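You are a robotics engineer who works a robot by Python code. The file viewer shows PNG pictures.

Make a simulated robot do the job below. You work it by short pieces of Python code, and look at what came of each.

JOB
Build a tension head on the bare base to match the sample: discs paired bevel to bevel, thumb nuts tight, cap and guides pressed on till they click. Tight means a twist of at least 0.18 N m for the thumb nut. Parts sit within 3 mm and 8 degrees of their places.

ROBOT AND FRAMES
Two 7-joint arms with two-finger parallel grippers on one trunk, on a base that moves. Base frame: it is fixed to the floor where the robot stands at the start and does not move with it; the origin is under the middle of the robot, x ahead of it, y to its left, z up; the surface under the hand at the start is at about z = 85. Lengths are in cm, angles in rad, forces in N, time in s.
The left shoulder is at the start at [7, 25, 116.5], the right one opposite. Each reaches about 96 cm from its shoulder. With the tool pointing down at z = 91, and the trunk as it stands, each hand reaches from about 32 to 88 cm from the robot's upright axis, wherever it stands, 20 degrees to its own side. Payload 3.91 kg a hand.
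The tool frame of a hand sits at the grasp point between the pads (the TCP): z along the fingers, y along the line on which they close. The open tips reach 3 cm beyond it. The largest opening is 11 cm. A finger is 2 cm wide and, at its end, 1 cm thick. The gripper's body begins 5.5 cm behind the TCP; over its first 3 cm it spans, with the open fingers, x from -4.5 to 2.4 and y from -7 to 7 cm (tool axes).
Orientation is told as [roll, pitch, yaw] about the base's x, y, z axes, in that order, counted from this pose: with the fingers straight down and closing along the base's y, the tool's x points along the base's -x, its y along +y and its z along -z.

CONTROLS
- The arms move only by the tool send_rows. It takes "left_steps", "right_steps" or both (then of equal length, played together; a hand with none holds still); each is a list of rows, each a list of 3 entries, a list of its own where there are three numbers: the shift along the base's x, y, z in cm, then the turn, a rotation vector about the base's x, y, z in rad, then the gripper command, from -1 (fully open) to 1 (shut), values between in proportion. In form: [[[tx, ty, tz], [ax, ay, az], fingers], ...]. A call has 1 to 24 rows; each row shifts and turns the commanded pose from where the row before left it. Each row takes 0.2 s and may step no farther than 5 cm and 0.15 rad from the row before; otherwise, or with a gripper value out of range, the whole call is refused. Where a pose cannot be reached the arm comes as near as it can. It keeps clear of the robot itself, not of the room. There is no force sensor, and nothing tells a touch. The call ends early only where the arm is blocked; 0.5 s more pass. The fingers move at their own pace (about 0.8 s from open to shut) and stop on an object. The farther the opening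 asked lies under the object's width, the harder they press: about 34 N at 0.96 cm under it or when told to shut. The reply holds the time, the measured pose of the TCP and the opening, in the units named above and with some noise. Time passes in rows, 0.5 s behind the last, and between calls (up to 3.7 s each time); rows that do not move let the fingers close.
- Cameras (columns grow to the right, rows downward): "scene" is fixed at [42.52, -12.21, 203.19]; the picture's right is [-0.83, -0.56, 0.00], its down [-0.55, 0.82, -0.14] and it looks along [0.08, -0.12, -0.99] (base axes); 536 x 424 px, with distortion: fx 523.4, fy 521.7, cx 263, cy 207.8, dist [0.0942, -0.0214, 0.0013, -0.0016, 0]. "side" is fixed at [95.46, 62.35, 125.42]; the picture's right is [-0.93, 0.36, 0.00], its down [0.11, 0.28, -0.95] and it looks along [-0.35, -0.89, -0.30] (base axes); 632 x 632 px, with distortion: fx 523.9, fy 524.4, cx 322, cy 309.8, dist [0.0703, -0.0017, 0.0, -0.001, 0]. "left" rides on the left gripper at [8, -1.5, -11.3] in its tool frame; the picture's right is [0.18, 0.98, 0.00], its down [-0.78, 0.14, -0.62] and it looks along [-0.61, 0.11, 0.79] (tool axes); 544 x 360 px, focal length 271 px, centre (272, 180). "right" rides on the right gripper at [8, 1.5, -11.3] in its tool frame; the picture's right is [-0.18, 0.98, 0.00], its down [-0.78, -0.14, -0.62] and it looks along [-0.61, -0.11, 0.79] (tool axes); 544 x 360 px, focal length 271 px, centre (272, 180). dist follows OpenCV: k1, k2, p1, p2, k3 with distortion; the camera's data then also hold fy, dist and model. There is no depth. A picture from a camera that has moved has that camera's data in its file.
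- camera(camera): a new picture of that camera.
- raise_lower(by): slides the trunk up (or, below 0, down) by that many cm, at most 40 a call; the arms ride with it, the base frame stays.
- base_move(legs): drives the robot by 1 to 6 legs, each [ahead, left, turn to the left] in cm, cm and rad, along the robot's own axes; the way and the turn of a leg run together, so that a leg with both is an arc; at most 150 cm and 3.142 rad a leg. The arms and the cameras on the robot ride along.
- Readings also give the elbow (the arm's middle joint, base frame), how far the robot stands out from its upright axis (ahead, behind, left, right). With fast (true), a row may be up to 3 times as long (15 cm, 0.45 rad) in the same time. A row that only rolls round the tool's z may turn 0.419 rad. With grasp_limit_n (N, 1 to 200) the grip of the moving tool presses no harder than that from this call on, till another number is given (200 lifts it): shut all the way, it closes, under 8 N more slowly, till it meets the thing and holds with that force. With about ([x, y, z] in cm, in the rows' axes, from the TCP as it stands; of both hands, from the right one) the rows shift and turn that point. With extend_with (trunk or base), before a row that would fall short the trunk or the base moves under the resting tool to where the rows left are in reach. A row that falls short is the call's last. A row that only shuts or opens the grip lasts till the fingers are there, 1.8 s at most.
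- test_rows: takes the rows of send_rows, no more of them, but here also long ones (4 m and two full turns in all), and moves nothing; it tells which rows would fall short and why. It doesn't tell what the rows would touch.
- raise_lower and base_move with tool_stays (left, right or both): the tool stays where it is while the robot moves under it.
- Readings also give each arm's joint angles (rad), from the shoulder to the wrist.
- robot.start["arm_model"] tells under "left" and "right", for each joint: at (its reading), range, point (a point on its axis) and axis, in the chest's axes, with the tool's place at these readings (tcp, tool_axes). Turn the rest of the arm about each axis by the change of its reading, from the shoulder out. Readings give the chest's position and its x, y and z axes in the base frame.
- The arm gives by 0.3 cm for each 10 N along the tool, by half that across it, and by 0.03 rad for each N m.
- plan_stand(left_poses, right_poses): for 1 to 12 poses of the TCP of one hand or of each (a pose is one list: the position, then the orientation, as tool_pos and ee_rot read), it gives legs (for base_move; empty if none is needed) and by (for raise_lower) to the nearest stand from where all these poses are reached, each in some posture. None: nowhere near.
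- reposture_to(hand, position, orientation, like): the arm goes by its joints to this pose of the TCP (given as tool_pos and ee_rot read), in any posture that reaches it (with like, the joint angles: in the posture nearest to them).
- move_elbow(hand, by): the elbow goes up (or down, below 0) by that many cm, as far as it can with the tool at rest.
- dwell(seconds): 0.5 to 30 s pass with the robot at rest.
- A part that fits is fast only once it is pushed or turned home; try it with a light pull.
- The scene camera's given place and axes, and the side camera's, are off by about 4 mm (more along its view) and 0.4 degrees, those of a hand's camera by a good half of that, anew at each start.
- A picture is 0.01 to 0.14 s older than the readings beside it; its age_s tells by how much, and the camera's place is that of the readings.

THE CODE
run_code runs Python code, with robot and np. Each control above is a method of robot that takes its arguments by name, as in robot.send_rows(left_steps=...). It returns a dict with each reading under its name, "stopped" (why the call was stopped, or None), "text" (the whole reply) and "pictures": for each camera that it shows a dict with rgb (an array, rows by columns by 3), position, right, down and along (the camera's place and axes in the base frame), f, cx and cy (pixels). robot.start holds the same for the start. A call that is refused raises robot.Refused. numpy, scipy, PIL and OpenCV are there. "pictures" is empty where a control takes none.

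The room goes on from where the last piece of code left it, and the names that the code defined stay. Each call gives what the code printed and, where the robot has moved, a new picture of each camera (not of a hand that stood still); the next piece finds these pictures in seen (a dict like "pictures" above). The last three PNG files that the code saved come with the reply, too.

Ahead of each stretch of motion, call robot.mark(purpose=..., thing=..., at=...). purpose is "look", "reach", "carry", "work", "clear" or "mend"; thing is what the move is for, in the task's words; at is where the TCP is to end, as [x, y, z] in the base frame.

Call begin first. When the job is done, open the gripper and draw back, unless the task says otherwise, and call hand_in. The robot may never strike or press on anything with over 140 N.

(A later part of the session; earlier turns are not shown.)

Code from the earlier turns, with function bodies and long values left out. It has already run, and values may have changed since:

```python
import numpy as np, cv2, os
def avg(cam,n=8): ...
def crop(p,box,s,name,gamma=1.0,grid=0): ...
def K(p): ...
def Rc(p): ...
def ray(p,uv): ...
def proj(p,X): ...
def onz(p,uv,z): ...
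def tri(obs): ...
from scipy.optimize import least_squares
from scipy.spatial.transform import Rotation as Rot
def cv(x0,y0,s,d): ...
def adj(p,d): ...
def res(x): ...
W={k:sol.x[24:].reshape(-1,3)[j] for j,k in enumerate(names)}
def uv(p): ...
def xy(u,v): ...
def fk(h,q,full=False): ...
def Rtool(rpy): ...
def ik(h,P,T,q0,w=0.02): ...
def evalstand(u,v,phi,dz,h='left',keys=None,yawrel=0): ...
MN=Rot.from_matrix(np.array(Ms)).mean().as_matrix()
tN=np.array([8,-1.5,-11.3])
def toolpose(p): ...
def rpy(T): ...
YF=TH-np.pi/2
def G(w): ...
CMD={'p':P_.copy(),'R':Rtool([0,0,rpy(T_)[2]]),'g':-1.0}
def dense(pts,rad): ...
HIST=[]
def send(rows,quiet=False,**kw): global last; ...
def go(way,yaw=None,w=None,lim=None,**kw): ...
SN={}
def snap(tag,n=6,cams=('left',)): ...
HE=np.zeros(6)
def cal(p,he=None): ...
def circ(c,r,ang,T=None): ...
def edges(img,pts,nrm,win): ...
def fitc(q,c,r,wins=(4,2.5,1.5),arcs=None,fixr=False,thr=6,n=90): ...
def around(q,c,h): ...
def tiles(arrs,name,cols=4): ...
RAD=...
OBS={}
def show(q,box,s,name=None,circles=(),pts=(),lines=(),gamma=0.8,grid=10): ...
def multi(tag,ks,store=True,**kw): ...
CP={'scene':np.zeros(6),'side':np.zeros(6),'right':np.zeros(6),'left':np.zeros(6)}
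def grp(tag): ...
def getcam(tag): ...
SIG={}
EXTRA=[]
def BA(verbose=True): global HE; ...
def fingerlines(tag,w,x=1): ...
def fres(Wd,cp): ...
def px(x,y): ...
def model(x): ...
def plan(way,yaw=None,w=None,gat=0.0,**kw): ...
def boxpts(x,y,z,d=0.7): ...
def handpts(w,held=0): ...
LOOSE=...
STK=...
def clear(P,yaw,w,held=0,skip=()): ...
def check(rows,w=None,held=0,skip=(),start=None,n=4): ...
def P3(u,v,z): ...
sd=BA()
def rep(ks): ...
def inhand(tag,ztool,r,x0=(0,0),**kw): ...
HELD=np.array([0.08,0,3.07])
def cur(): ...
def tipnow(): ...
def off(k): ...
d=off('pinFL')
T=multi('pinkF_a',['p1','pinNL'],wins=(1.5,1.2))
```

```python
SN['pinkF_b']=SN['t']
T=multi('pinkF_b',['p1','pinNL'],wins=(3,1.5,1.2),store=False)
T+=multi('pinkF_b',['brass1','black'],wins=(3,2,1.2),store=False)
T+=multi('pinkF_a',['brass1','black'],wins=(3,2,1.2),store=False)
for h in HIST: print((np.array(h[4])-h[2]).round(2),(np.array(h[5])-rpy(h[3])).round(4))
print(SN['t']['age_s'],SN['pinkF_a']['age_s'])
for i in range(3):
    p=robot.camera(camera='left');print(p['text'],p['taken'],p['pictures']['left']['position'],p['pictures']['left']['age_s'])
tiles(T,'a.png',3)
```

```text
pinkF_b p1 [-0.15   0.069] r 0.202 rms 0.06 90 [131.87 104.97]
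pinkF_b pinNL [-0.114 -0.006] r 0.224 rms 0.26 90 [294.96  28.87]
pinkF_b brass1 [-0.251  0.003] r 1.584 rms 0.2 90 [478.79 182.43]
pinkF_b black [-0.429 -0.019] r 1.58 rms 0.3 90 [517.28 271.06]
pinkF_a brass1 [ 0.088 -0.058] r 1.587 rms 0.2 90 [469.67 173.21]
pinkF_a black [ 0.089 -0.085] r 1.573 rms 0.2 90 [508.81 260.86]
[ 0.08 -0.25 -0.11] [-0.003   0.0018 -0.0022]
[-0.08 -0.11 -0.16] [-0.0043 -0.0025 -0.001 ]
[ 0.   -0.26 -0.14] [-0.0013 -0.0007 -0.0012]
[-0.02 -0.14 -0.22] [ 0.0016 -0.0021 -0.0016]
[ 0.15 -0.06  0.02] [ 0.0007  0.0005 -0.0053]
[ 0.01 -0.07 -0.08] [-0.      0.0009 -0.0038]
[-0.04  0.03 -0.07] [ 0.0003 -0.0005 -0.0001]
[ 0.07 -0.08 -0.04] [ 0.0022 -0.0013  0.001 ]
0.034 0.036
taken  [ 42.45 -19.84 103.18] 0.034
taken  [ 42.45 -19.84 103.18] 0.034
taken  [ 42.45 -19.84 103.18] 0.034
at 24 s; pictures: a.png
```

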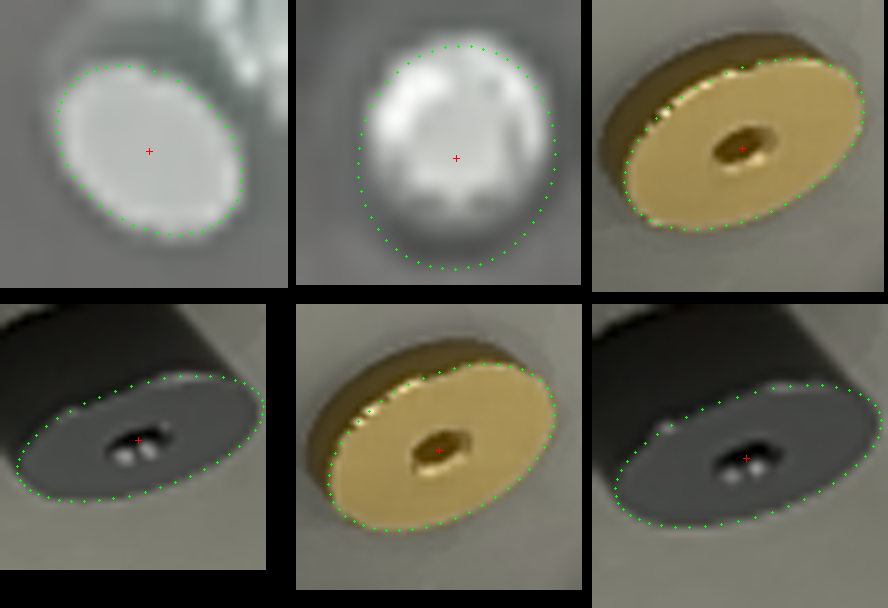

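```python
def locate(tag,ks,verbose=True,wins=(3,1.5,1.2),prior=None):
    """tool pose from landmarks in the picture, with the readings as a prior"""
    p=SN[tag];P0,T0=toolpose(p) if prior is None else prior
    def camat(P_,T_):
        q=dict(p);q['position']=P_+T_@tN;R=T_@MN;q['right'],q['down'],q['along']=R.T;return cal(q)
    P_,T_=P0,T0
    for it in range(2):
        q=camat(P_,T_);ob={}
        for k in ks:
            x=proj(q,W[k])
            if 6<x[0]<538 and 6<x[1]<300:
                try:
                    f=fitc(q,W[k],RAD[k],wins=wins if it==0 else wins[1:])
                    if abs(f['r']/RAD[k]-1)<0.25: ob[k]=f['px']
                except Exception as ex: pass
        def f(x):
            T=Rot.from_rotvec(x[3:]).as_matrix()@T0;q=camat(P0+x[:3],T)
            return np.r_[np.concatenate([(proj(q,W[k])-v)/0.3 for k,v in ob.items()]+[[]]),x[:3]/0.08,x[3:]/0.002]
        s=least_squares(f,np.zeros(6),loss='soft_l1',x_scale=[1,1,1,.02,.02,.02]);P_=P0+s.x[:3];T_=Rot.from_rotvec(s.x[3:]).as_matrix()@T0
    if verbose: print(tag,'vis-cmd',(P_-CMD['p']).round(3),'vis-read',s.x.round(4),{k:(s.fun[2*i:2*i+2]*0.3).round(1).tolist() for i,k in enumerate(ob)})
    return P_,T_,ob,camat(P_,T_)
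RAD.update(p1=0.203,p2=0.203,pinNL=0.19,pinFL=0.2)
for t in['pinkF_c','pinkF_a','pinkF_b']:
    P_,T_,ob,q=locate(t,['p1','pinNL','brass1','black','orange']+(['nut2','pinFL'] if t=='pinkF_c' else []));print(uv(P_+T_@HELD-W['pinFL']).round(3),(P_+T_@HELD)[2])
go([CMD['p']+[0,0,-1.25]],acc=0.25,vmax=0.35)
snap('t');P_,T_,ob,q=locate('t',['p1','pinNL','brass1','black','orange']);print(uv(P_+T_@HELD-W['pinFL']).round(3),(P_+T_@HELD)[2])
show(q,(220,100,320,190),7,'a.png')
```

```text
pinkF_c vis-cmd [0.153 0.013 5.395] vis-read [-0.0018 -0.0008  0.0008  0.0001  0.0001  0.    ] {'p1': [0.1, -0.0], 'pinNL': [-0.1, 0.0], 'brass1': [0.0, -0.0], 'black': [0.0, -0.1], 'orange': [0.0, 0.1], 'nut2': [-0.1, -0.0], 'pinFL': [0.0, 0.0]}
[-0.006  0.102] 94.07662313606372
pinkF_a vis-cmd [0.046 0.139 1.414] vis-read [-0.0594  0.0512 -0.0089 -0.0001  0.      0.0003] {'p1': [-0.1, -0.1], 'pinNL': [0.1, 0.1], 'brass1': [-0.0, -0.1], 'black': [0.2, -0.1], 'orange': [-0.1, 0.2]}
[-0.027 -0.063] 90.09493046220634
pinkF_b vis-cmd [0.048 0.138 0.145] vis-read [ 0.1522 -0.0303  0.0522  0.     -0.0019  0.0016] {'p1': [0.1, 0.1], 'pinNL': [-0.1, -0.1], 'brass1': [-0.1, -0.0], 'black': [0.1, 0.1]}
[-0.027 -0.06 ] 88.82678826526674
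t=25.1 n=5 P=[ 48.105 -25.717  91.248] err=[0.032 0.206 0.747] rot=[0.002  0.0006 0.002 ] w=2.1 q=[1.62, 0.656, -1.796, 2.018, -1.623, 1.379, -1.306] chest=116.3 {"left joints allow a turn about the tool's z of": [1.571, -4.363]}
t vis-cmd [0.089 0.104 0.783] vis-read [ 0.0569 -0.102   0.0363 -0.     -0.0003  0.0006] {'p1': [-0.1, -0.1], 'pinNL': [0.1, 0.2], 'brass1': [-0.1, 0.0], 'black': [0.1, -0.1]}
[-0.004 -0.002] 88.21427949902316
at 25 s; pictures: scene, left, side, a.png
```

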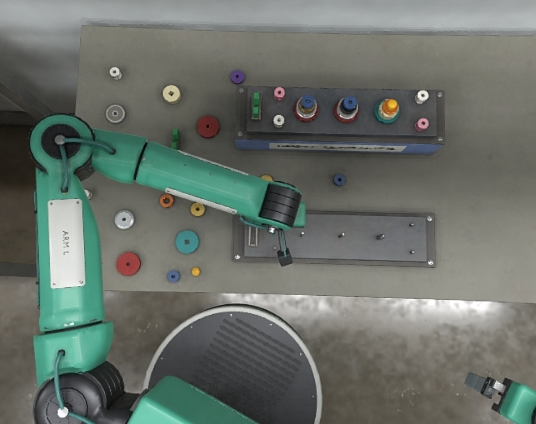

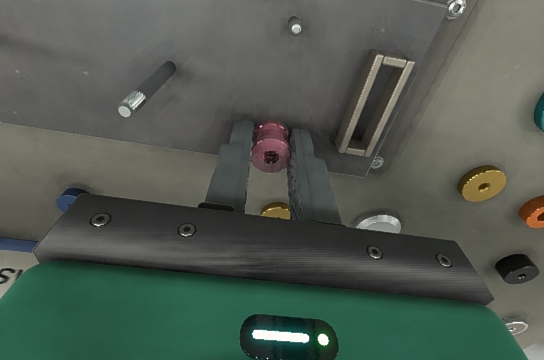

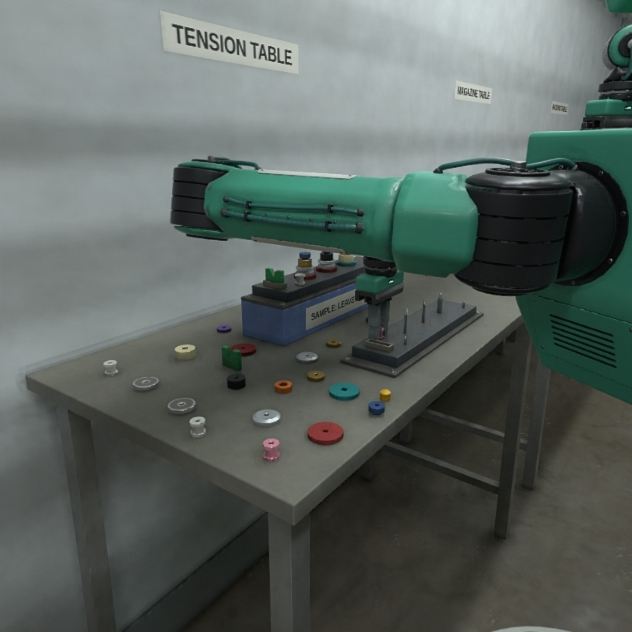

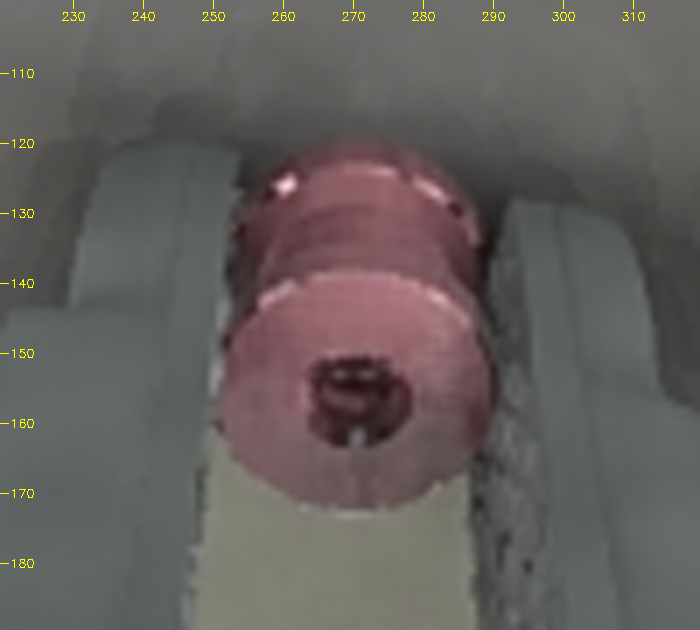

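```python
go([CMD['p']+[0,0,-0.5]],acc=0.2,vmax=0.25)
snap('t');P_,T_,ob,q=locate('t',['p1','pinNL','brass1','black','orange']);print(uv(P_+T_@HELD-W['pinFL']).round(3),(P_+T_@HELD)[2])
show(q,(220,100,320,190),7,'a.png')
```

```text
t=26.1 n=4 P=[ 48.102 -25.716  91.222] err=[0.03  0.207 1.221] rot=[ 0.0008 -0.0001  0.0012] w=2.1 q=[1.618, 0.654, -1.796, 2.016, -1.625, 1.377, -1.309] chest=116.32 {"left joints allow a turn about the tool's z of": [1.571, -4.363]}
t vis-cmd [0.091 0.109 1.257] vis-read [ 0.0605 -0.0987  0.0362  0.0001 -0.0005  0.0011] {'p1': [-0.1, -0.1], 'pinNL': [0.0, 0.3], 'brass1': [-0.0, 0.0], 'black': [0.1, -0.1]}
[-0.004 -0.002] 88.1881376615481
at 26 s; pictures: scene, side, a.png
```

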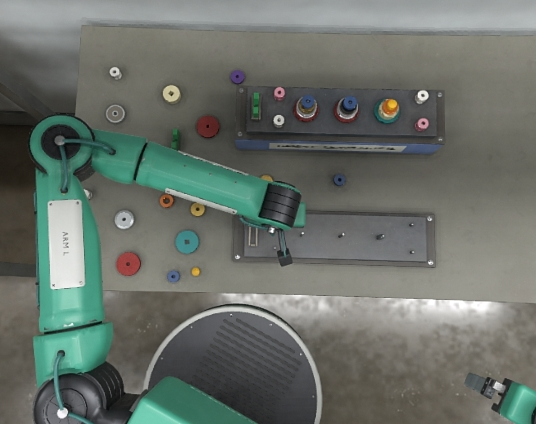

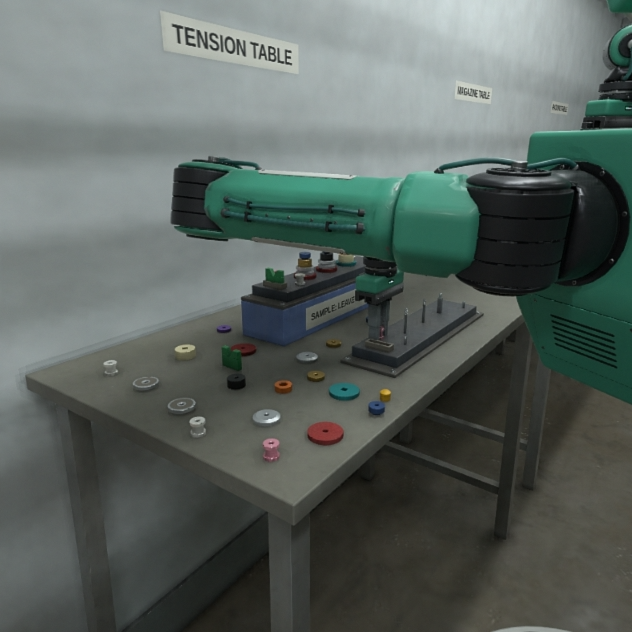

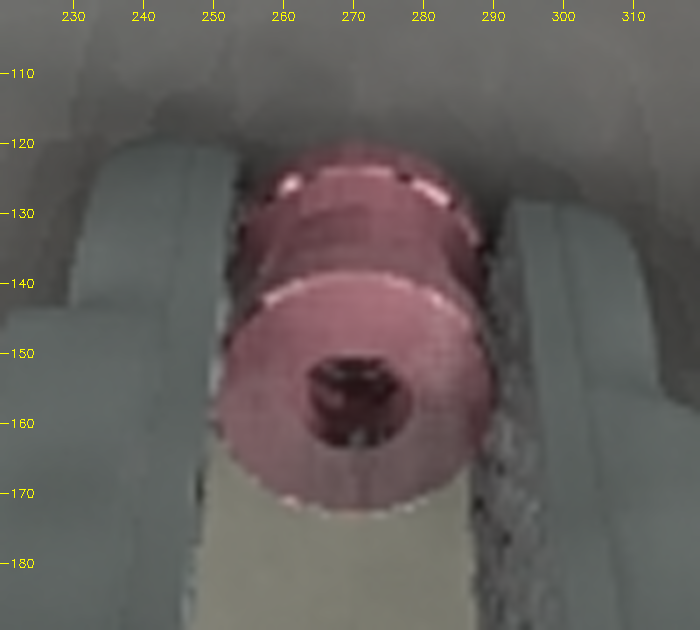

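```python
SN['pinkF_d']=SN['t'];T=[]
for t in['pinkF_c','pinkF_a','pinkF_b','pinkF_d']:
    P_,T_,ob,q=locate(t,['p1','pinNL','brass1','black','orange']+(['nut2','pinFL'] if t=='pinkF_c' else []),False)
    T.append(show(q,around(q,np.r_[W['p1'][:2],88],10),16,None,[(np.r_[W['p1'][:2],z],0.25) for z in(87.9,88.2)],gamma=0.6))
for t in['pinkF_c','pinkF_a','pinkF_b','pinkF_d']:
    P_,T_,ob,q=locate(t,['p1','pinNL','brass1','black','orange']+(['nut2','pinFL'] if t=='pinkF_c' else []),False)
    T.append(show(q,around(q,P3(12.665,44.575,88),10),16,None,[(np.r_[W['p2'][:2],z],0.25) for z in(87.9,88.2)],gamma=0.6) if t in('pinkF_c','pinkF_a') else T[0]*0)
tiles(T,'a.png',4)
snap('t',8,('side',));qs=getcam('t_side')
show(qs,(355,305,415,355),16,'b.png',gamma=0.6)
```

```text
at 26 s; pictures: a.png, b.png
```

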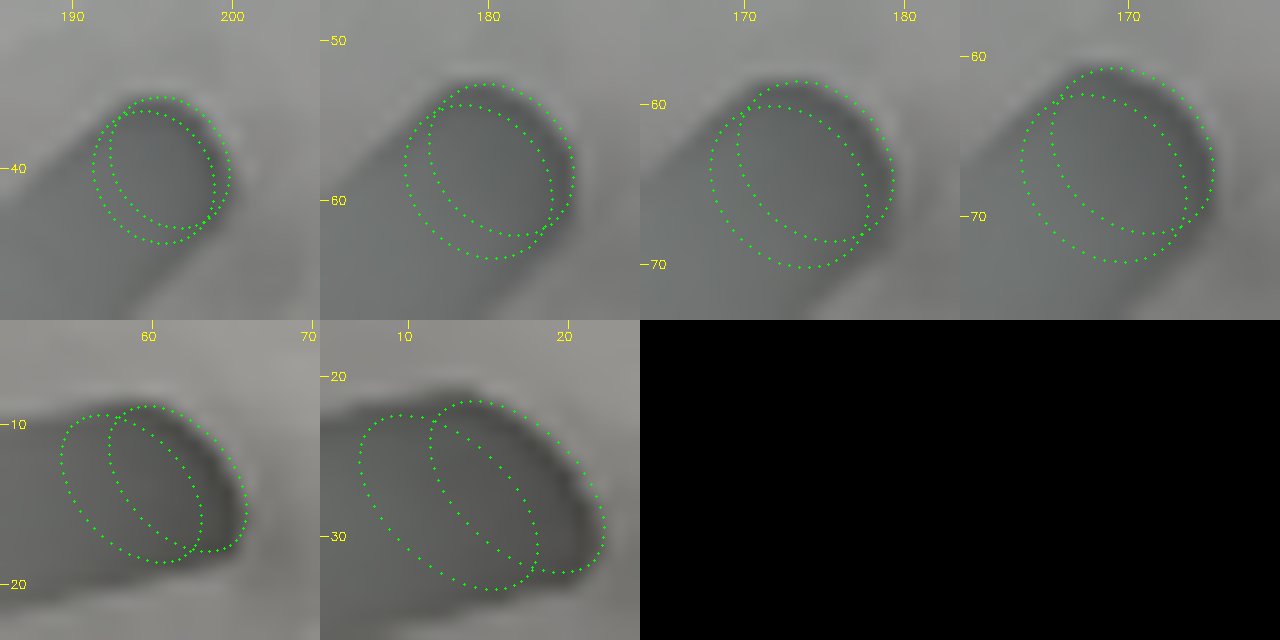

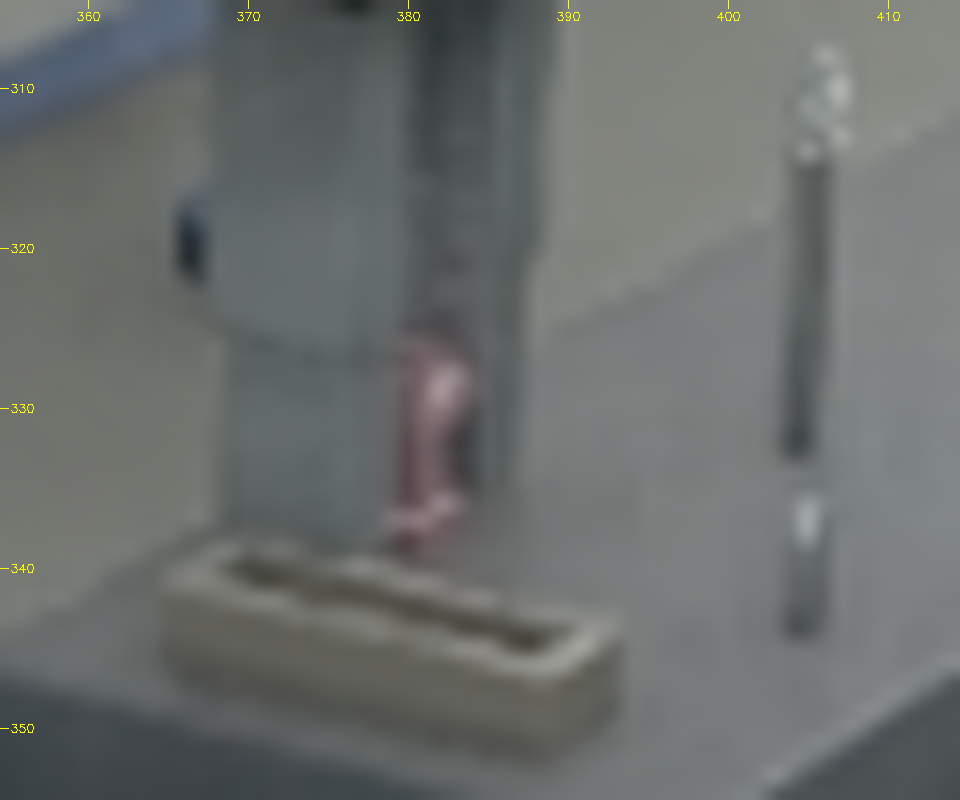

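```python
ZT=85.0;ZP=87.9;HELD=np.array([0.08,0,3.27])
robot.mark(purpose='work',thing='light pull on the pink guide',at=[*W['pinFL'][:2].round(1).tolist(),91.4])
go([CMD['p']+[0,0,1.33]],acc=0.5,vmax=0.5)
snap('t');P_,T_,ob,q=locate('t',['p1','pinNL','brass1','black','orange']);print(uv(P_+T_@HELD-W['pinFL']).round(3),(P_+T_@HELD)[2])
```

```text
t=27.1 n=4 P=[ 48.123 -25.789  91.35 ] err=[0.051 0.134 0.018] rot=[-0.0008  0.0012  0.0002] w=2.11 q=[1.62, 0.658, -1.792, 2.023, -1.623, 1.379, -1.304] chest=116.24 {"left joints allow a turn about the tool's z of": [1.571, -4.363]}
t vis-cmd [ 0.095  0.112 -0.061] vis-read [ 0.044  -0.0215 -0.0798  0.     -0.0007  0.0018] {'p1': [-0.0, -0.2], 'pinNL': [-0.0, 0.3], 'brass1': [0.0, 0.0], 'black': [0.1, -0.1]}
[-0.002 -0.006] 87.9998175796216
at 27 s; pictures: scene, side
```

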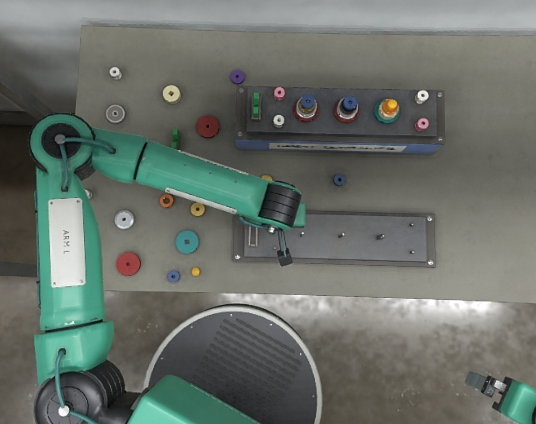

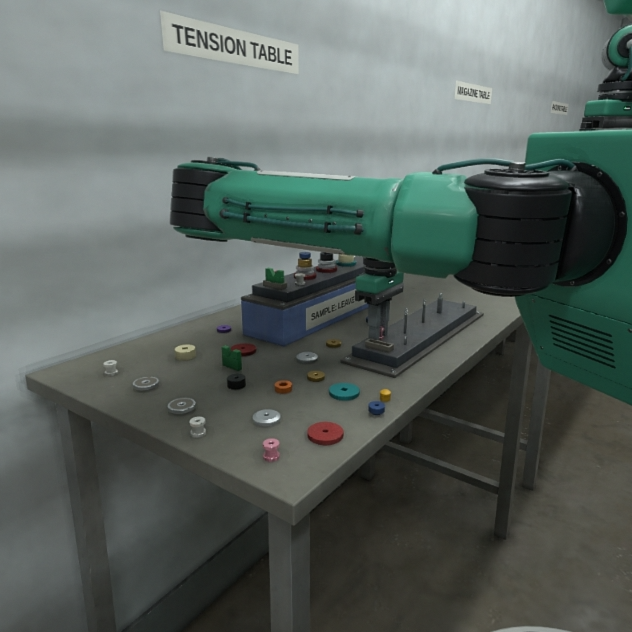

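```python
STK['pinFL']=(1.1,90.1)
BIAS=np.array([0.05,0.14,0.14])
def hold(w=None,d=(0,0,0)): return [[list(map(float,d)),[0,0,0],CMD['g'] if w is None else G(w)]]
def after(rows,start=None):
    st=start or CMD;return {'p':st['p']+np.sum([r_[0] for r_ in rows],0),'yaw':st['yaw']+sum(r_[1][2] for r_ in rows),'g':rows[-1][2]}
robot.mark(purpose='clear',thing='pink guide',at=(CMD['p']+[0,0,5]).round(1).tolist())
send(hold(None,(0,0,-0.2))+hold(3.8),quiet=True)
h=np.r_[W['whiteF'][:2],92.0]-np.array([0,0.25,0.15])
rows,e=plan([CMD['p']+[0,0,7.5],P3(49,58,99),h+[0,0,5],h],YF,5.6,gat=0.3,rad=[4.5,12,4.5])
check(rows,skip=['pinFL','plate'])
robot.mark(purpose='reach',thing='white guide (far one)',at=[*W['whiteF'][:2].round(1).tolist(),88.3])
send(rows)
snap('whiteF_h');q=getcam('whiteF_h');f=fitc(q,W['whiteF'],1.1);print(f['c']-W['whiteF'],f['r'])
```

```text
t=27.8 n=2 P=[ 47.971 -25.794  91.345] err=[-0.101  0.129  0.214] rot=[-0.0003  0.0005  0.0017] w=3.78 q=[1.618, 0.654, -1.792, 2.021, -1.625, 1.379, -1.302] chest=116.31 {"left joints allow a turn about the tool's z of": [1.571, -4.363]}
clearance [('slot', 0.8), ('p1', 2.2), ('whiteF', 2.3), ('pinNL', 5.0)]
t=32.4 n=18 P=[ 98.046 -34.164  91.888] err=[-0.036  0.114  0.038] rot=[0.0008 0.0017 0.002 ] w=5.61 q=[1.59, 1.134, -1.759, 1.162, -1.496, 1.415, -2.649] chest=116.62 {"left joints allow a turn about the tool's z of": [0.349, -5.585]}
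[-0.09203064 -0.05417673  0.        ] 1.1017147765300053
at 32 s; pictures: scene, left, side
```

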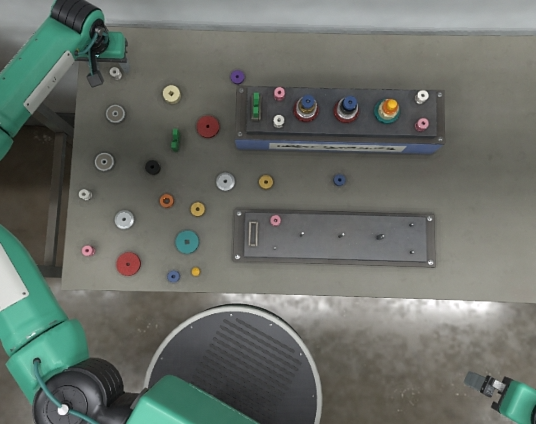

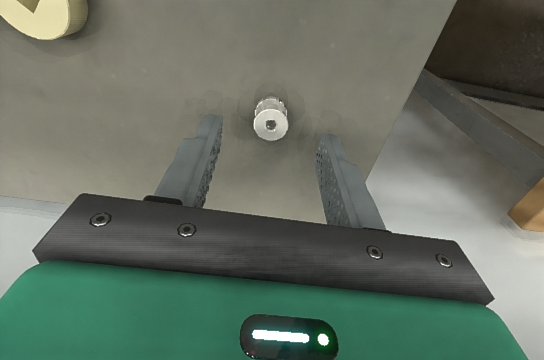

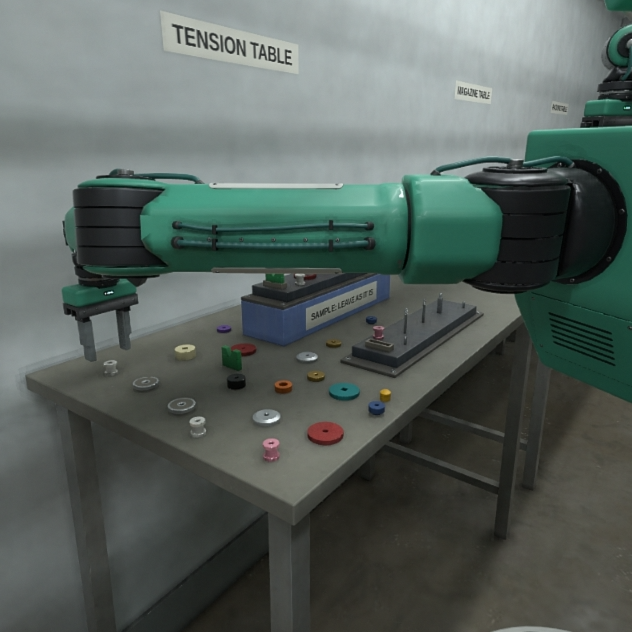

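```python
TOP=dict(pinkN=2.2,whiteN=2.2,whiteF=2.2,red1=0.8,red2=0.8,teal=0.8,brass1=0.8,brass2=0.8,discU1=0.9,discU2=0.9,discD1=0.9,discD2=0.9,orange=1.1,nut1=1.4,nut2=1.4,cap=1.5,black=1.6,cream=1.8)
def zest(): return 0.5*(CMD['p'][2]+0.13)+0.25*last['P'][2]+0.25*(last['left_tool_pos'][2]+0.1)
def pick(k,tag,ztip=0.28,lim=30,r=None,dx=0.0,yaw=None,t=None,**kw):
    global ZG
    z=zest()
    if t is None:
        P_,T_=toolpose(SN[tag]);g=T_.T@(W[k]-P_)
        f=inhand(tag,z-ZT-TOP[k],r or RAD[k],g[:2],**kw);t=f['t'];print(k,'in tool',t.round(3),'r',round(f['r'],3),'rms',round(f['rms'],2))
    Ty=Rtool([0,0,CMD['yaw']]);T2=Rtool([0,0,CMD['yaw'] if yaw is None else yaw])
    d=Ty@np.array([t[0],t[1],0])-T2@np.array([dx,0,0]);dz=ZT+3+ztip-z
    robot.mark(purpose='reach',thing=NAME[k],at=(CMD['p']+BIAS+d+[0,0,dz]).round(1).tolist())
    rows,e=plan([CMD['p']+d+[0,0,dz*0.45],CMD['p']+d+[0,0,dz]],yaw,None,rad=1.5,acc=0.45,vmax=1.0,yspan=(0,0.6))
    rows+=[[[0,0,0],[0,0,0],rows[-1][2]],[[0,0,0],[0,0,0],1.0]]
    send(rows,grasp_limit_n=lim);LOOSE.discard(k)
    snap(k+'_g');ZG=zest();return last['left_width']
NAME=dict(pinkN='pink guide',whiteN='white guide',whiteF='white guide',red1='red felt washer',red2='red felt washer',teal='teal disc',brass1='brass weight',brass2='brass weight',discU1='lower tension disc',discU2='lower tension disc',discD1='upper tension disc',discD2='upper tension disc',orange='orange ring',nut1='thumb nut',nut2='thumb nut',cap='yellow cap',black='black spacer',cream='cream roll',green='green V guide')
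w=pick('whiteF','whiteF_h')
h=np.r_[W['pinNL'][:2],96.6]
rows,e=plan([CMD['p']+[0,0,7],P3(48,56,98.5),h-BIAS],YF,None,rad=[5,12])
c=check(rows,2.2,1.1)
if c>1.5 and 1.9<w<2.3:
    robot.mark(purpose='carry',thing='white guide to its pin',at=[*h[:2].round(1).tolist(),91.2])
    send(rows)
    snap('whiteF_c');q=getcam('whiteF_c')
    T=[]
    for tag in['whiteF_g','whiteF_c']:
        zt=ZG-ZT-2.2
        f=inhand(tag,zt,1.1,wins=(3,2,1.2));f2=inhand(tag,zt,0.42,f['t'][:2],wins=(1.5,1.2))
        print(tag,[(g['t'].round(3),round(g['r'],3),round(g['rms'],2)) for g in(f,f2)])
        T.append(show(getcam(tag),(235,85,305,185),8,None,[(g['c'],g['r']) for g in(f,f2)],pts=[proj(getcam(tag),W['pinNL'])]))
    tiles(T,'a.png')
```

```text
whiteF in tool [ 0.059 -0.002  4.747] r 1.106 rms 0.15
t=35.2 n=8 P=[ 98.022 -34.116  88.361] err=[-0.027  0.114  0.178] rot=[-0.0008  0.0072  0.0012] w=2.09 q=[1.525, 1.124, -1.761, 1.145, -1.491, 1.354, -2.655] chest=116.62 {"left joints allow a turn about the tool's z of": [0.349, -5.585]}
clearance [('p1', 3.4), ('pinNL', 3.6), ('pinFL', 4.1), ('slot', 4.3)]
t=40.0 n=18 P=[ 44.866 -20.605  96.402] err=[ 0.031  0.214 -0.058] rot=[0.0016 0.0063 0.0003] w=2.09 q=[1.686, 0.62, -1.731, 2.162, -1.541, 1.44, -1.136] chest=116.74 {"left joints allow a turn about the tool's z of": [1.745, -4.189]}
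whiteF_g [(array([-0.171,  0.006,  1.128]), np.float64(1.112), np.float64(0.18)), (array([-0.227,  0.012,  1.129]), np.float64(0.43), np.float64(0.19))]
whiteF_c [(array([-0.173,  0.06 ,  1.128]), np.float64(1.098), np.float64(0.35)), (array([-0.214,  0.023,  1.129]), np.float64(0.433), np.float64(0.18))]
at 40 s; pictures: scene, left, side, a.png
```

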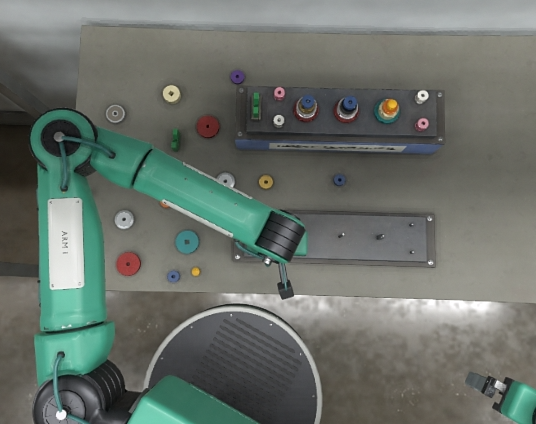

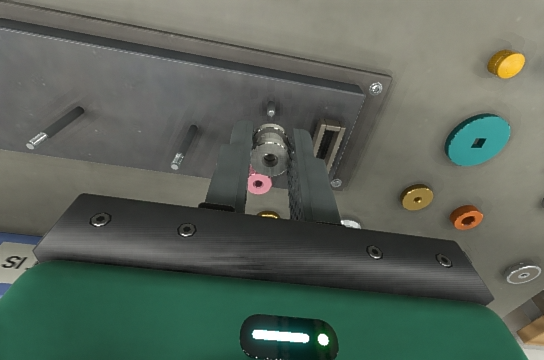

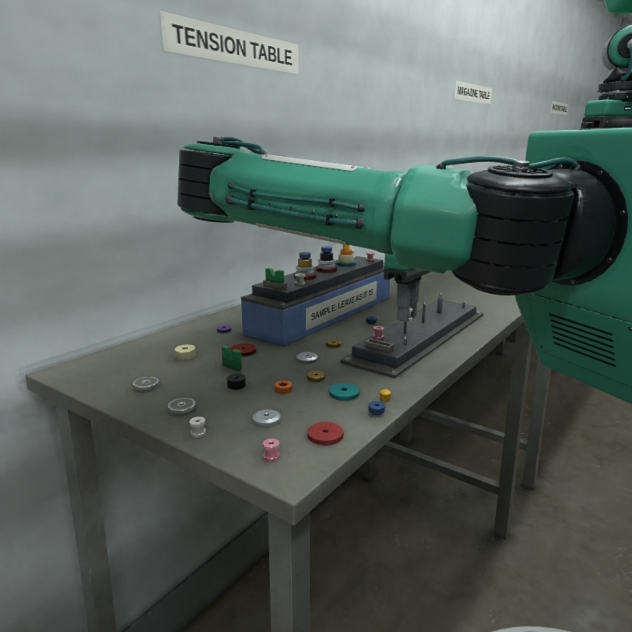

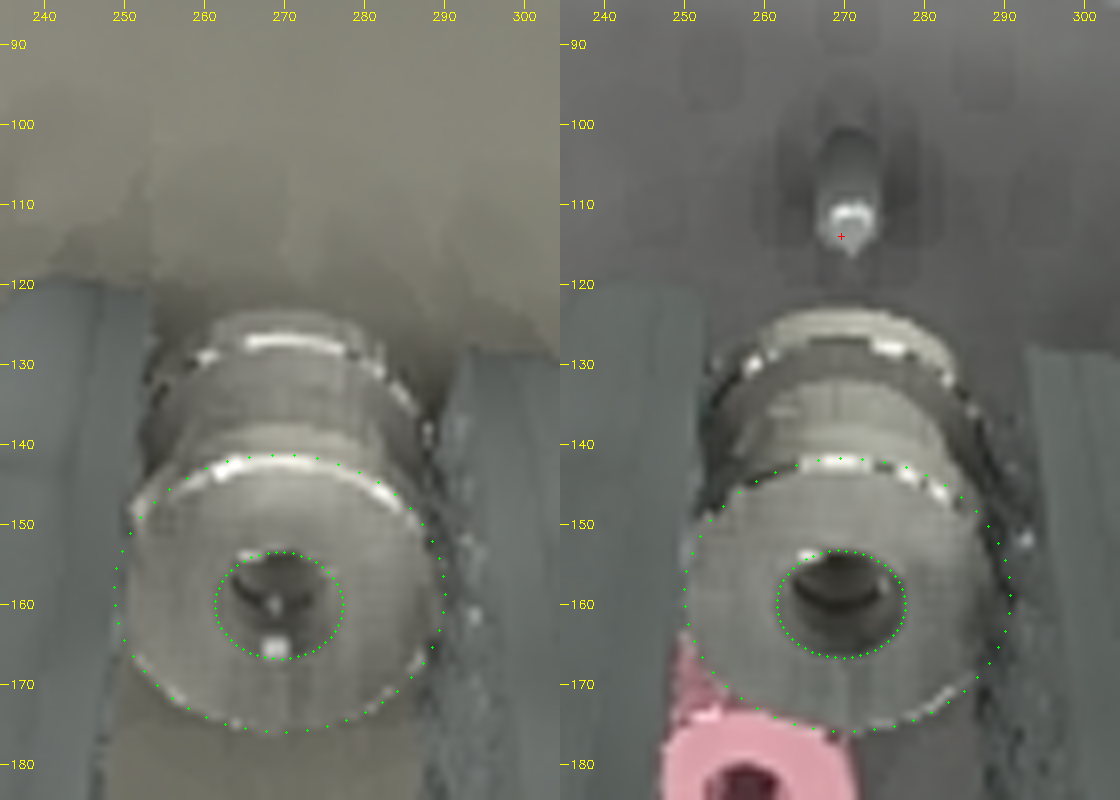

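```python
from scipy.sparse import lil_matrix
DP={}  # per-picture pose corrections (world shift, world rotation about the TCP)
def camat(p,P_,T_,he=None):
    q=dict(p);q['position']=P_+T_@tN;R=T_@MN;q['right'],q['down'],q['along']=R.T;return cal(q,he)
def pose(tag,d=None):
    P0,T0=toolpose(SN[tag]);d=DP.get(tag,np.zeros(6)) if d is None else d
    return P0+d[:3],Rot.from_rotvec(d[3:]).as_matrix()@T0
def getcam(tag):
    if grp(tag)!='left': return cal(SN[tag],CP[grp(tag)])
    return camat(SN[tag],*pose(tag),CP['left'])
def inhand(tag,ztool,r,x0=(0,0),**kw):
    q=getcam(tag);P_,T_=pose(tag);f=fitc(q,P_+T_@np.array([x0[0],x0[1],ztool]),r,**kw)
    f['t']=T_.T@(f['c']-P_);return f
ZFIX={}
def BA(verbose=True):
    global HE
    ks=sorted({k for (t,k) in OBS});tags=sorted({t for (t,k) in OBS});gs=list(CP);lt=[t for t in tags if grp(t)=='left']
    by={t:[k for k in ks if (t,k) in OBS] for t in tags};ix={k:i for i,k in enumerate(ks)}
    ob={t:np.array([OBS[(t,k)] for k in by[t]]) for t in tags};sg={t:np.array([SIG.get((t,k),0.2) for k in by[t]])[:,None] for t in tags}
    X0=np.array([W[k] for k in ks]);n0=24+6*len(lt);TP={t:toolpose(SN[t]) for t in lt}
    zf=[(ix[k],ZT+TOP[k]) for k in ks if k in TOP and k not in('cap','nut1','nut2','orange')]
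    def res(x,parts=False):
        cp={g:x[6*i:6*i+6] for i,g in enumerate(gs)};X=x[n0:].reshape(-1,3);r=[];d={};dp=dict(zip(lt,x[24:n0].reshape(-1,6)))
        for t in tags:
            q=camat(SN[t],TP[t][0]+dp[t][:3],Rot.from_rotvec(dp[t][3:]).as_matrix()@TP[t][1],cp['left']) if t in dp else cal(SN[t],cp[grp(t)])
            e=np.atleast_2d(proj(q,X[[ix[k] for k in by[t]]]))-ob[t];d[t]=e;r.append((e/sg[t]).ravel())
        if parts: return d
        r.append((x[24:n0].reshape(-1,6)/np.array([.08,.08,.08,.0015,.0015,.0015])).ravel())
        for g in gs:
            s=1 if g in('scene','side') else 0.6
            r.append(cp[g][:3]/(np.array([0.3,0.3,0.5])*s));r.append(cp[g][3:]/(0.005*s))
        r.append(((X-X0)/3).ravel());Wd={k:X[ix[k]] for k in ks}
        dz=np.array([X[i,2]-z for i,z in zf]);r.append((dz-dz.mean())/0.04)
        for f in EXTRA: r.append(np.atleast_1d(f(Wd,cp)))
        return np.concatenate(r)
    x0=np.r_[np.concatenate([CP[g] for g in gs]),np.concatenate([DP.get(t,np.zeros(6)) for t in lt]),X0.ravel()]
    s=least_squares(res,x0,loss='soft_l1',x_scale='jac',max_nfev=12)
    for i,g in enumerate(gs): CP[g]=s.x[6*i:6*i+6]
    HE=CP['left'];DP.update(dict(zip(lt,s.x[24:n0].reshape(-1,6))))
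    for k in ks: W[k]=s.x[n0:].reshape(-1,3)[ix[k]].copy()
    C=np.linalg.pinv(s.jac.T@s.jac);sd=np.sqrt(np.diag(C))
    print('HE',HE.round(4),'sd',sd[18:24].round(4),'in tool',(MN@HE[:3]).round(3),'table',ZT+np.mean([W[ks[i]][2]-z for i,z in zf]))
    d=res(s.x,True)
    if verbose:
        for t in tags:
            bad=[(k,e.round(1).tolist()) for k,e in zip(by[t],d[t]) if np.abs(e).max()>0.5]
            print(t,'rms',np.sqrt((d[t]**2).mean()).round(2),DP[t].round(3) if t in lt else '',bad)
    return {k:sd[n0:].reshape(-1,3)[ix[k]] for k in ks}
def loc(tag,ks,store=True,verbose=True,**kw):
    P_,T_,ob,q=locate(tag,ks,verbose,**kw);P0,T0=toolpose(SN[tag]);DP[tag]=np.r_[P_-P0,Rot.from_matrix(T_@T0.T).as_rotvec()]
    if store:
        for k,v in ob.items(): OBS[(tag,k)]=v
    return P_,T_,q
for t in['pinkF_a','pinkF_b']: loc(t,['p1','brass1','black','orange'],verbose=False)
W['spFL']=np.r_[W['pinFL'][:2],90.1];RAD['spFL']=1.1;RAD['teal']=2.6;RAD['cap']=0.9;RAD['scrNL']=0.45
P_,T_,q=loc('whiteF_c',['p1','p2','teal','cap','brass1','orange','discD2'])
T=multi('whiteF_c',['p1','p2','teal','cap','brass1','orange','discD2','pinNL'],store=False,wins=(1.5,1.2))
f=fitc(q,W['spFL'],0.42,wins=(2,1.2));print(f['c']-W['spFL'],f['r']);T.append(show(q,around(q,W['spFL'],20),7,None,[(f['c'],f['r']),(W['spFL'],1.1)]))
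OBS[('whiteF_c','spFL')]=f['px']
tiles(T,'a.png',5)
```

```text
whiteF_c vis-cmd [0.045 0.139 0.055] vis-read [ 0.0149 -0.075   0.1126  0.001   0.0007 -0.001 ] {'p1': [-0.3, -0.1], 'p2': [0.1, 0.1], 'teal': [0.4, 0.1], 'cap': [-0.0, 0.2], 'brass1': [-0.1, -0.0], 'orange': [0.2, -0.2], 'discD2': [-0.3, -0.0]}
whiteF_c p1 [0.018 0.005] r 0.206 rms 0.07 90 [174.18 166.56]
whiteF_c p2 [-0.004  0.005] r 0.197 rms 0.09 90 [ 29.55 145.97]
whiteF_c teal [-0.033 -0.02 ] r 2.582 rms 0.16 90 [478.02 142.3 ]
whiteF_c cap [-0.015  0.005] r 0.885 rms 0.09 90 [510.69  65.8 ]
whiteF_c brass1 [0.005 0.005] r 1.593 rms 0.16 90 [417.2  198.98]
whiteF_c orange [ 0.014 -0.031] r 1.481 rms 0.14 90 [468.07 220.29]
whiteF_c discD2 [0.041 0.022] r 2.157 rms 0.32 82 [523.57 274.71]
whiteF_c pinNL [0.041 0.017] r 0.212 rms 0.15 90 [270.84 112.84]
[ 0.02208598 -0.04653784  0.        ] 0.34451817177993654
at 40 s; pictures: a.png
```

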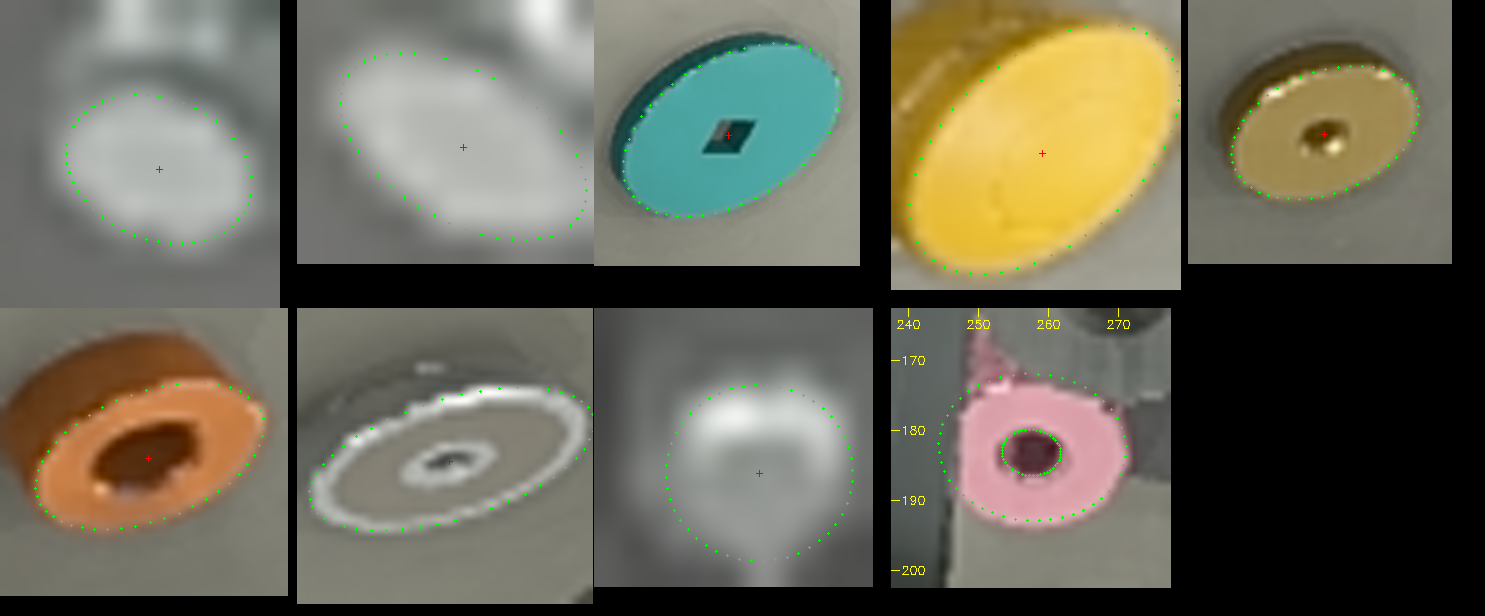

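```python
OBS[('whiteF_c','pinNL')]=np.array([270.84,112.84]);SIG[('whiteF_c','spFL')]=0.5
OBS.pop(('whiteF_c','spFL'))
sd=BA()
rep(['p1','p2','p3','pinFL','pinNL','pinNR','cap','teal'])
def ontopost(tag,k,depth,ztop=None,acc=0.45,vmax=1.0):
    P_,T_=pose(tag);b=P_+T_@HELD;d=W[k]-b
    if ztop is not None: d[2]=ztop-b[2]
    print('shift',uv(d).round(3),d[2].round(2))
    a=CMD['p']+d
    r1,e=plan([a+[0,0,max(1.0,-d[2]*0.45)],a+[0,0,0.25]],rad=1.5,acc=acc,vmax=vmax)
    n=int(np.ceil((depth+0.25)/0.3));r2=[[[0,0,-(depth+0.25)/n],[0,0,0],CMD['g']] for i in range(n)]
    return r1+r2,P_-CMD['p']
def state(tag,k,lm,b0=None,store=False):
    snap(tag,4);P_,T_,q=loc(tag,lm,store=store);b=P_+T_@HELD
    dz=(P_-CMD['p'])[2]-(0 if b0 is None else b0[2])
    print('  part off %s:'%k,uv(b-W[k]).round(3),'bottom z',b[2].round(3),'sprung',round(dz,3));return dz,b
HELD=np.array([-0.19,0.0,ZG-ZT])
LM=['p1','p2','teal','cap','brass1','orange']
robot.mark(purpose='work',thing='press the white guide on its pin',at=[*W['pinNL'][:2].round(1).tolist(),91.2])
rows,b0=ontopost('whiteF_c','pinNL',0.65)
send(rows);dz,b=state('t','pinNL',LM,b0)
if dz<0.2:
    go([CMD['p']+[0,0,ZP-b[2]-0.85]],acc=0.3,vmax=0.4);dz,b=state('t','pinNL',LM,b0)
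show(getcam('t'),(220,100,320,190),7,'a.png')
```

```text
HE [ 0.1547 -0.0186  0.332  -0.001   0.0012 -0.0026] sd [0.0244 0.0278 0.0452 0.0014 0.0012 0.0012] in tool [-0.159  0.186  0.273] table 84.94725655871402
m2 rms 0.0 [ 0.001 -0.023  0.005 -0.     0.     0.   ] []
pinkF_a rms 0.07 [-0.067  0.061 -0.051 -0.     0.001 -0.   ] []
pinkF_b rms 0.05 [ 0.15  -0.013  0.022 -0.    -0.001  0.001] []
pinkF_c rms 0.12 [-0.004  0.01  -0.044 -0.     0.001 -0.   ] []
pinkF_g0 rms 0.0 [-0.021  0.008 -0.002  0.     0.     0.   ] []
pinkF_h rms 0.03 [ 0.023 -0.021 -0.018 -0.    -0.    -0.   ] []
right rms 0.16  []
scene rms 0.1  []
side rms 0.13  []
stand rms 0.04 [-0.002  0.022 -0.003 -0.     0.     0.   ] []
start rms 0.08 [-0.009  0.021  0.017 -0.    -0.     0.001] []
whiteF_c rms 0.08 [-0.015 -0.077  0.057  0.    -0.     0.   ] []
p1 [21.186 44.528] 93.356 [0.044 0.053 0.079]
p2 [12.662 44.558] 93.325 [0.054 0.065 0.081]
p3 [ 4.212 44.507] 92.782 [0.088 0.101 0.123]
pinFL [26.89  47.495] 89.573 [0.046 0.05  0.095]
pinNL [26.87  41.478] 89.622 [0.044 0.044 0.084]
pinNR [-2.86  41.537] 89.557 [0.099 0.109 0.132]
cap [44.077 36.022] 86.389 [0.063 0.051 0.088]
teal [46.459 42.584] 85.754 [0.054 0.046 0.077]
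shift [ 0.033 -0.158] -3.51
t=42.2 n=9 P=[ 44.685 -20.382  92.29 ] err=[-0.094  0.286 -0.013] rot=[0.0026 0.0055 0.0028] w=2.09 q=[1.618, 0.613, -1.777, 2.155, -1.635, 1.4, -1.126] chest=116.64 {"left joints allow a turn about the tool's z of": [1.745, -4.189]}
t vis-cmd [-0.02   0.133  0.023] vis-read [ 0.0745 -0.1524  0.0362  0.      0.0001 -0.0018] {'teal': [0.0, 0.1], 'brass1': [0.0, 0.1], 'orange': [-0.1, -0.2]}
  part off pinNL: [-0.03  -0.013] bottom z 88.996 sprung 0.024
t=43.8 n=7 P=[ 44.838 -20.519  91.191] err=[0.059 0.148 0.834] rot=[0.0003 0.0037 0.0018] w=2.09 q=[1.597, 0.611, -1.789, 2.149, -1.665, 1.388, -1.126] chest=116.58 {"left joints allow a turn about the tool's z of": [1.745, -4.189]}
t vis-cmd [0.204 0.113 0.782] vis-read [ 0.1448 -0.0352 -0.0512 -0.0004 -0.0003 -0.0011] {'p1': [0.1, -0.0], 'teal': [0.0, -0.1], 'brass1': [-0.1, 0.2], 'orange': [-0.0, 0.0]}
  part off pinNL: [0.14  0.132] bottom z 87.81 sprung 0.783
at 44 s; pictures: scene, left, side, a.png
```

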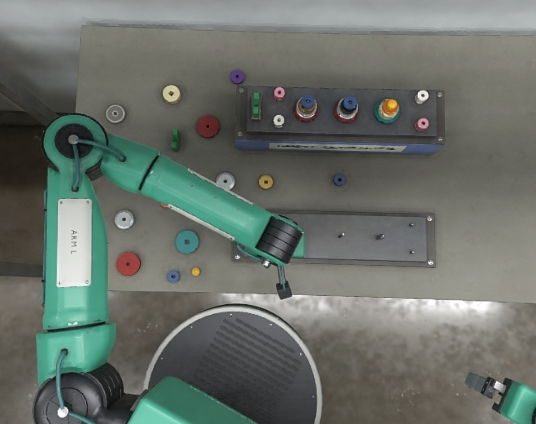

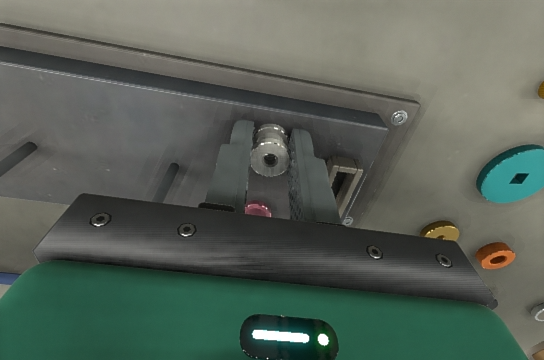

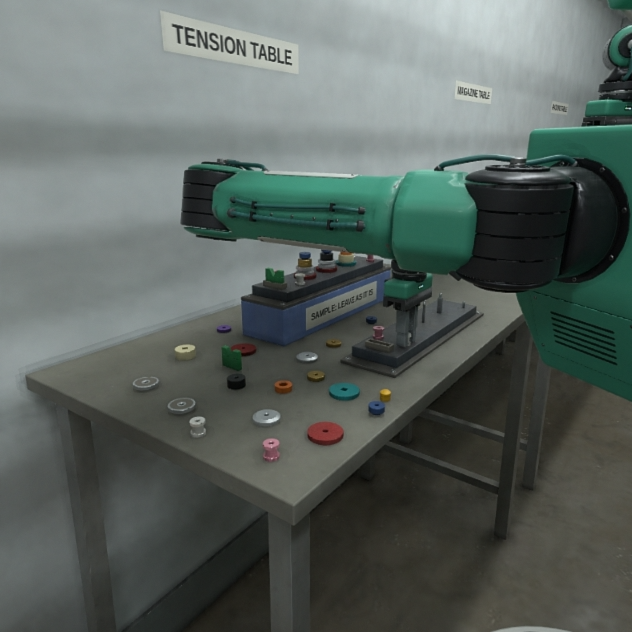

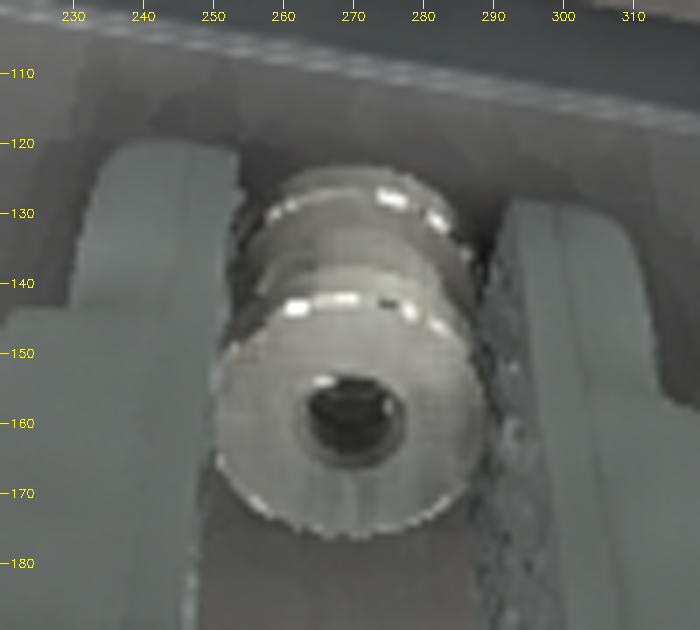

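```python
def gripmask(tag,w,held=0,hz=(1,3.3)):
    M=np.zeros((360,544),np.uint8)
    cv2.fillPoly(M,[np.array([(80,191),(462,237),(497,300),(544,340),(544,360),(0,360),(0,300),(30,250)])],1)
    q=camat(SN[tag],*toolpose(SN[tag]));P_,T_=toolpose(SN[tag])
    for s in(-1,1):
        for bx in[((-1,1),(w/2,w/2+1.15),(1,3.05)),((-1.3,1.3),(w/2,w/2+1.9),(-5.5,1.1))]:
            X=np.array([[x,s*y,z] for x in bx[0] for y in bx[1] for z in bx[2]]);cv2.fillConvexPoly(M,cv2.convexHull(np.round(proj(q,P_+X@T_.T)).astype(np.int32)),1)
    if held:
        a=np.linspace(0,6.3,30);X=np.vstack([circ([HELD[0],HELD[1],z],held,a) for z in hz]);cv2.fillConvexPoly(M,cv2.convexHull(np.round(proj(q,P_+X@T_.T)).astype(np.int32)),1)
    return cv2.dilate(M,np.ones((5,5),np.uint8))
HR=1.1;HZ=(1,3.3)
def visible(tag,ks,w=None,held=None):
    M=gripmask(tag,last['left_width'] if w is None else w,HR if held is None else held,HZ);q=getcam(tag);o=[]
    for k in ks:
        if (W[k]-q['position'])@q['along']<2: continue
        x=np.round(proj(q,circ(W[k],RAD[k],np.linspace(0,6.28,24)))).astype(int)
        ins=(x[:,0]>1)&(x[:,0]<542)&(x[:,1]>1)&(x[:,1]<358)
        if ins.mean()>0.7 and M[x[ins,1],x[ins,0]].sum()==0: o.append(k)
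    return o
def state(tag,k,lm,b0=None,store=False):
    snap(tag,4);DP.pop(tag,None);P_,T_,q=loc(tag,visible(tag,lm),store=store);b=P_+T_@HELD
    dz=(P_-CMD['p'])[2]-(0 if b0 is None else b0[2])
    print('  part off %s:'%k,uv(b-W[k]).round(3),'bottom z',b[2].round(3),'sprung',round(dz,3));return dz,b
dz,b=state('t','pinNL',LM,b0)
robot.mark(purpose='work',thing='light pull on the white guide',at=[*W['pinNL'][:2].round(1).tolist(),91.4])
go([CMD['p']+[0,0,dz+0.25]],acc=0.5,vmax=0.5);dz2,b2=state('t','pinNL',LM,b0)
```

```text
t vis-cmd [0.084 0.094 0.857] vis-read [ 0.0252 -0.0545  0.024  -0.     -0.0003 -0.0007] {'teal': [-0.0, 0.1]}
  part off pinNL: [0.03  0.083] bottom z 87.885 sprung 0.859
t=44.8 n=4 P=[ 44.835 -20.522  91.186] err=[ 0.056  0.145 -0.28 ] rot=[0.0016 0.0046 0.0018] w=2.09 q=[1.599, 0.611, -1.785, 2.154, -1.663, 1.391, -1.121] chest=116.52 {"left joints allow a turn about the tool's z of": [1.745, -4.189]}
t vis-cmd [ 0.083  0.094 -0.254] vis-read [ 0.0262 -0.0514  0.0258 -0.     -0.0004 -0.0006] {'teal': [-0.0, 0.1]}
  part off pinNL: [0.033 0.079] bottom z 87.881 sprung -0.253
at 45 s; pictures: scene, side
```

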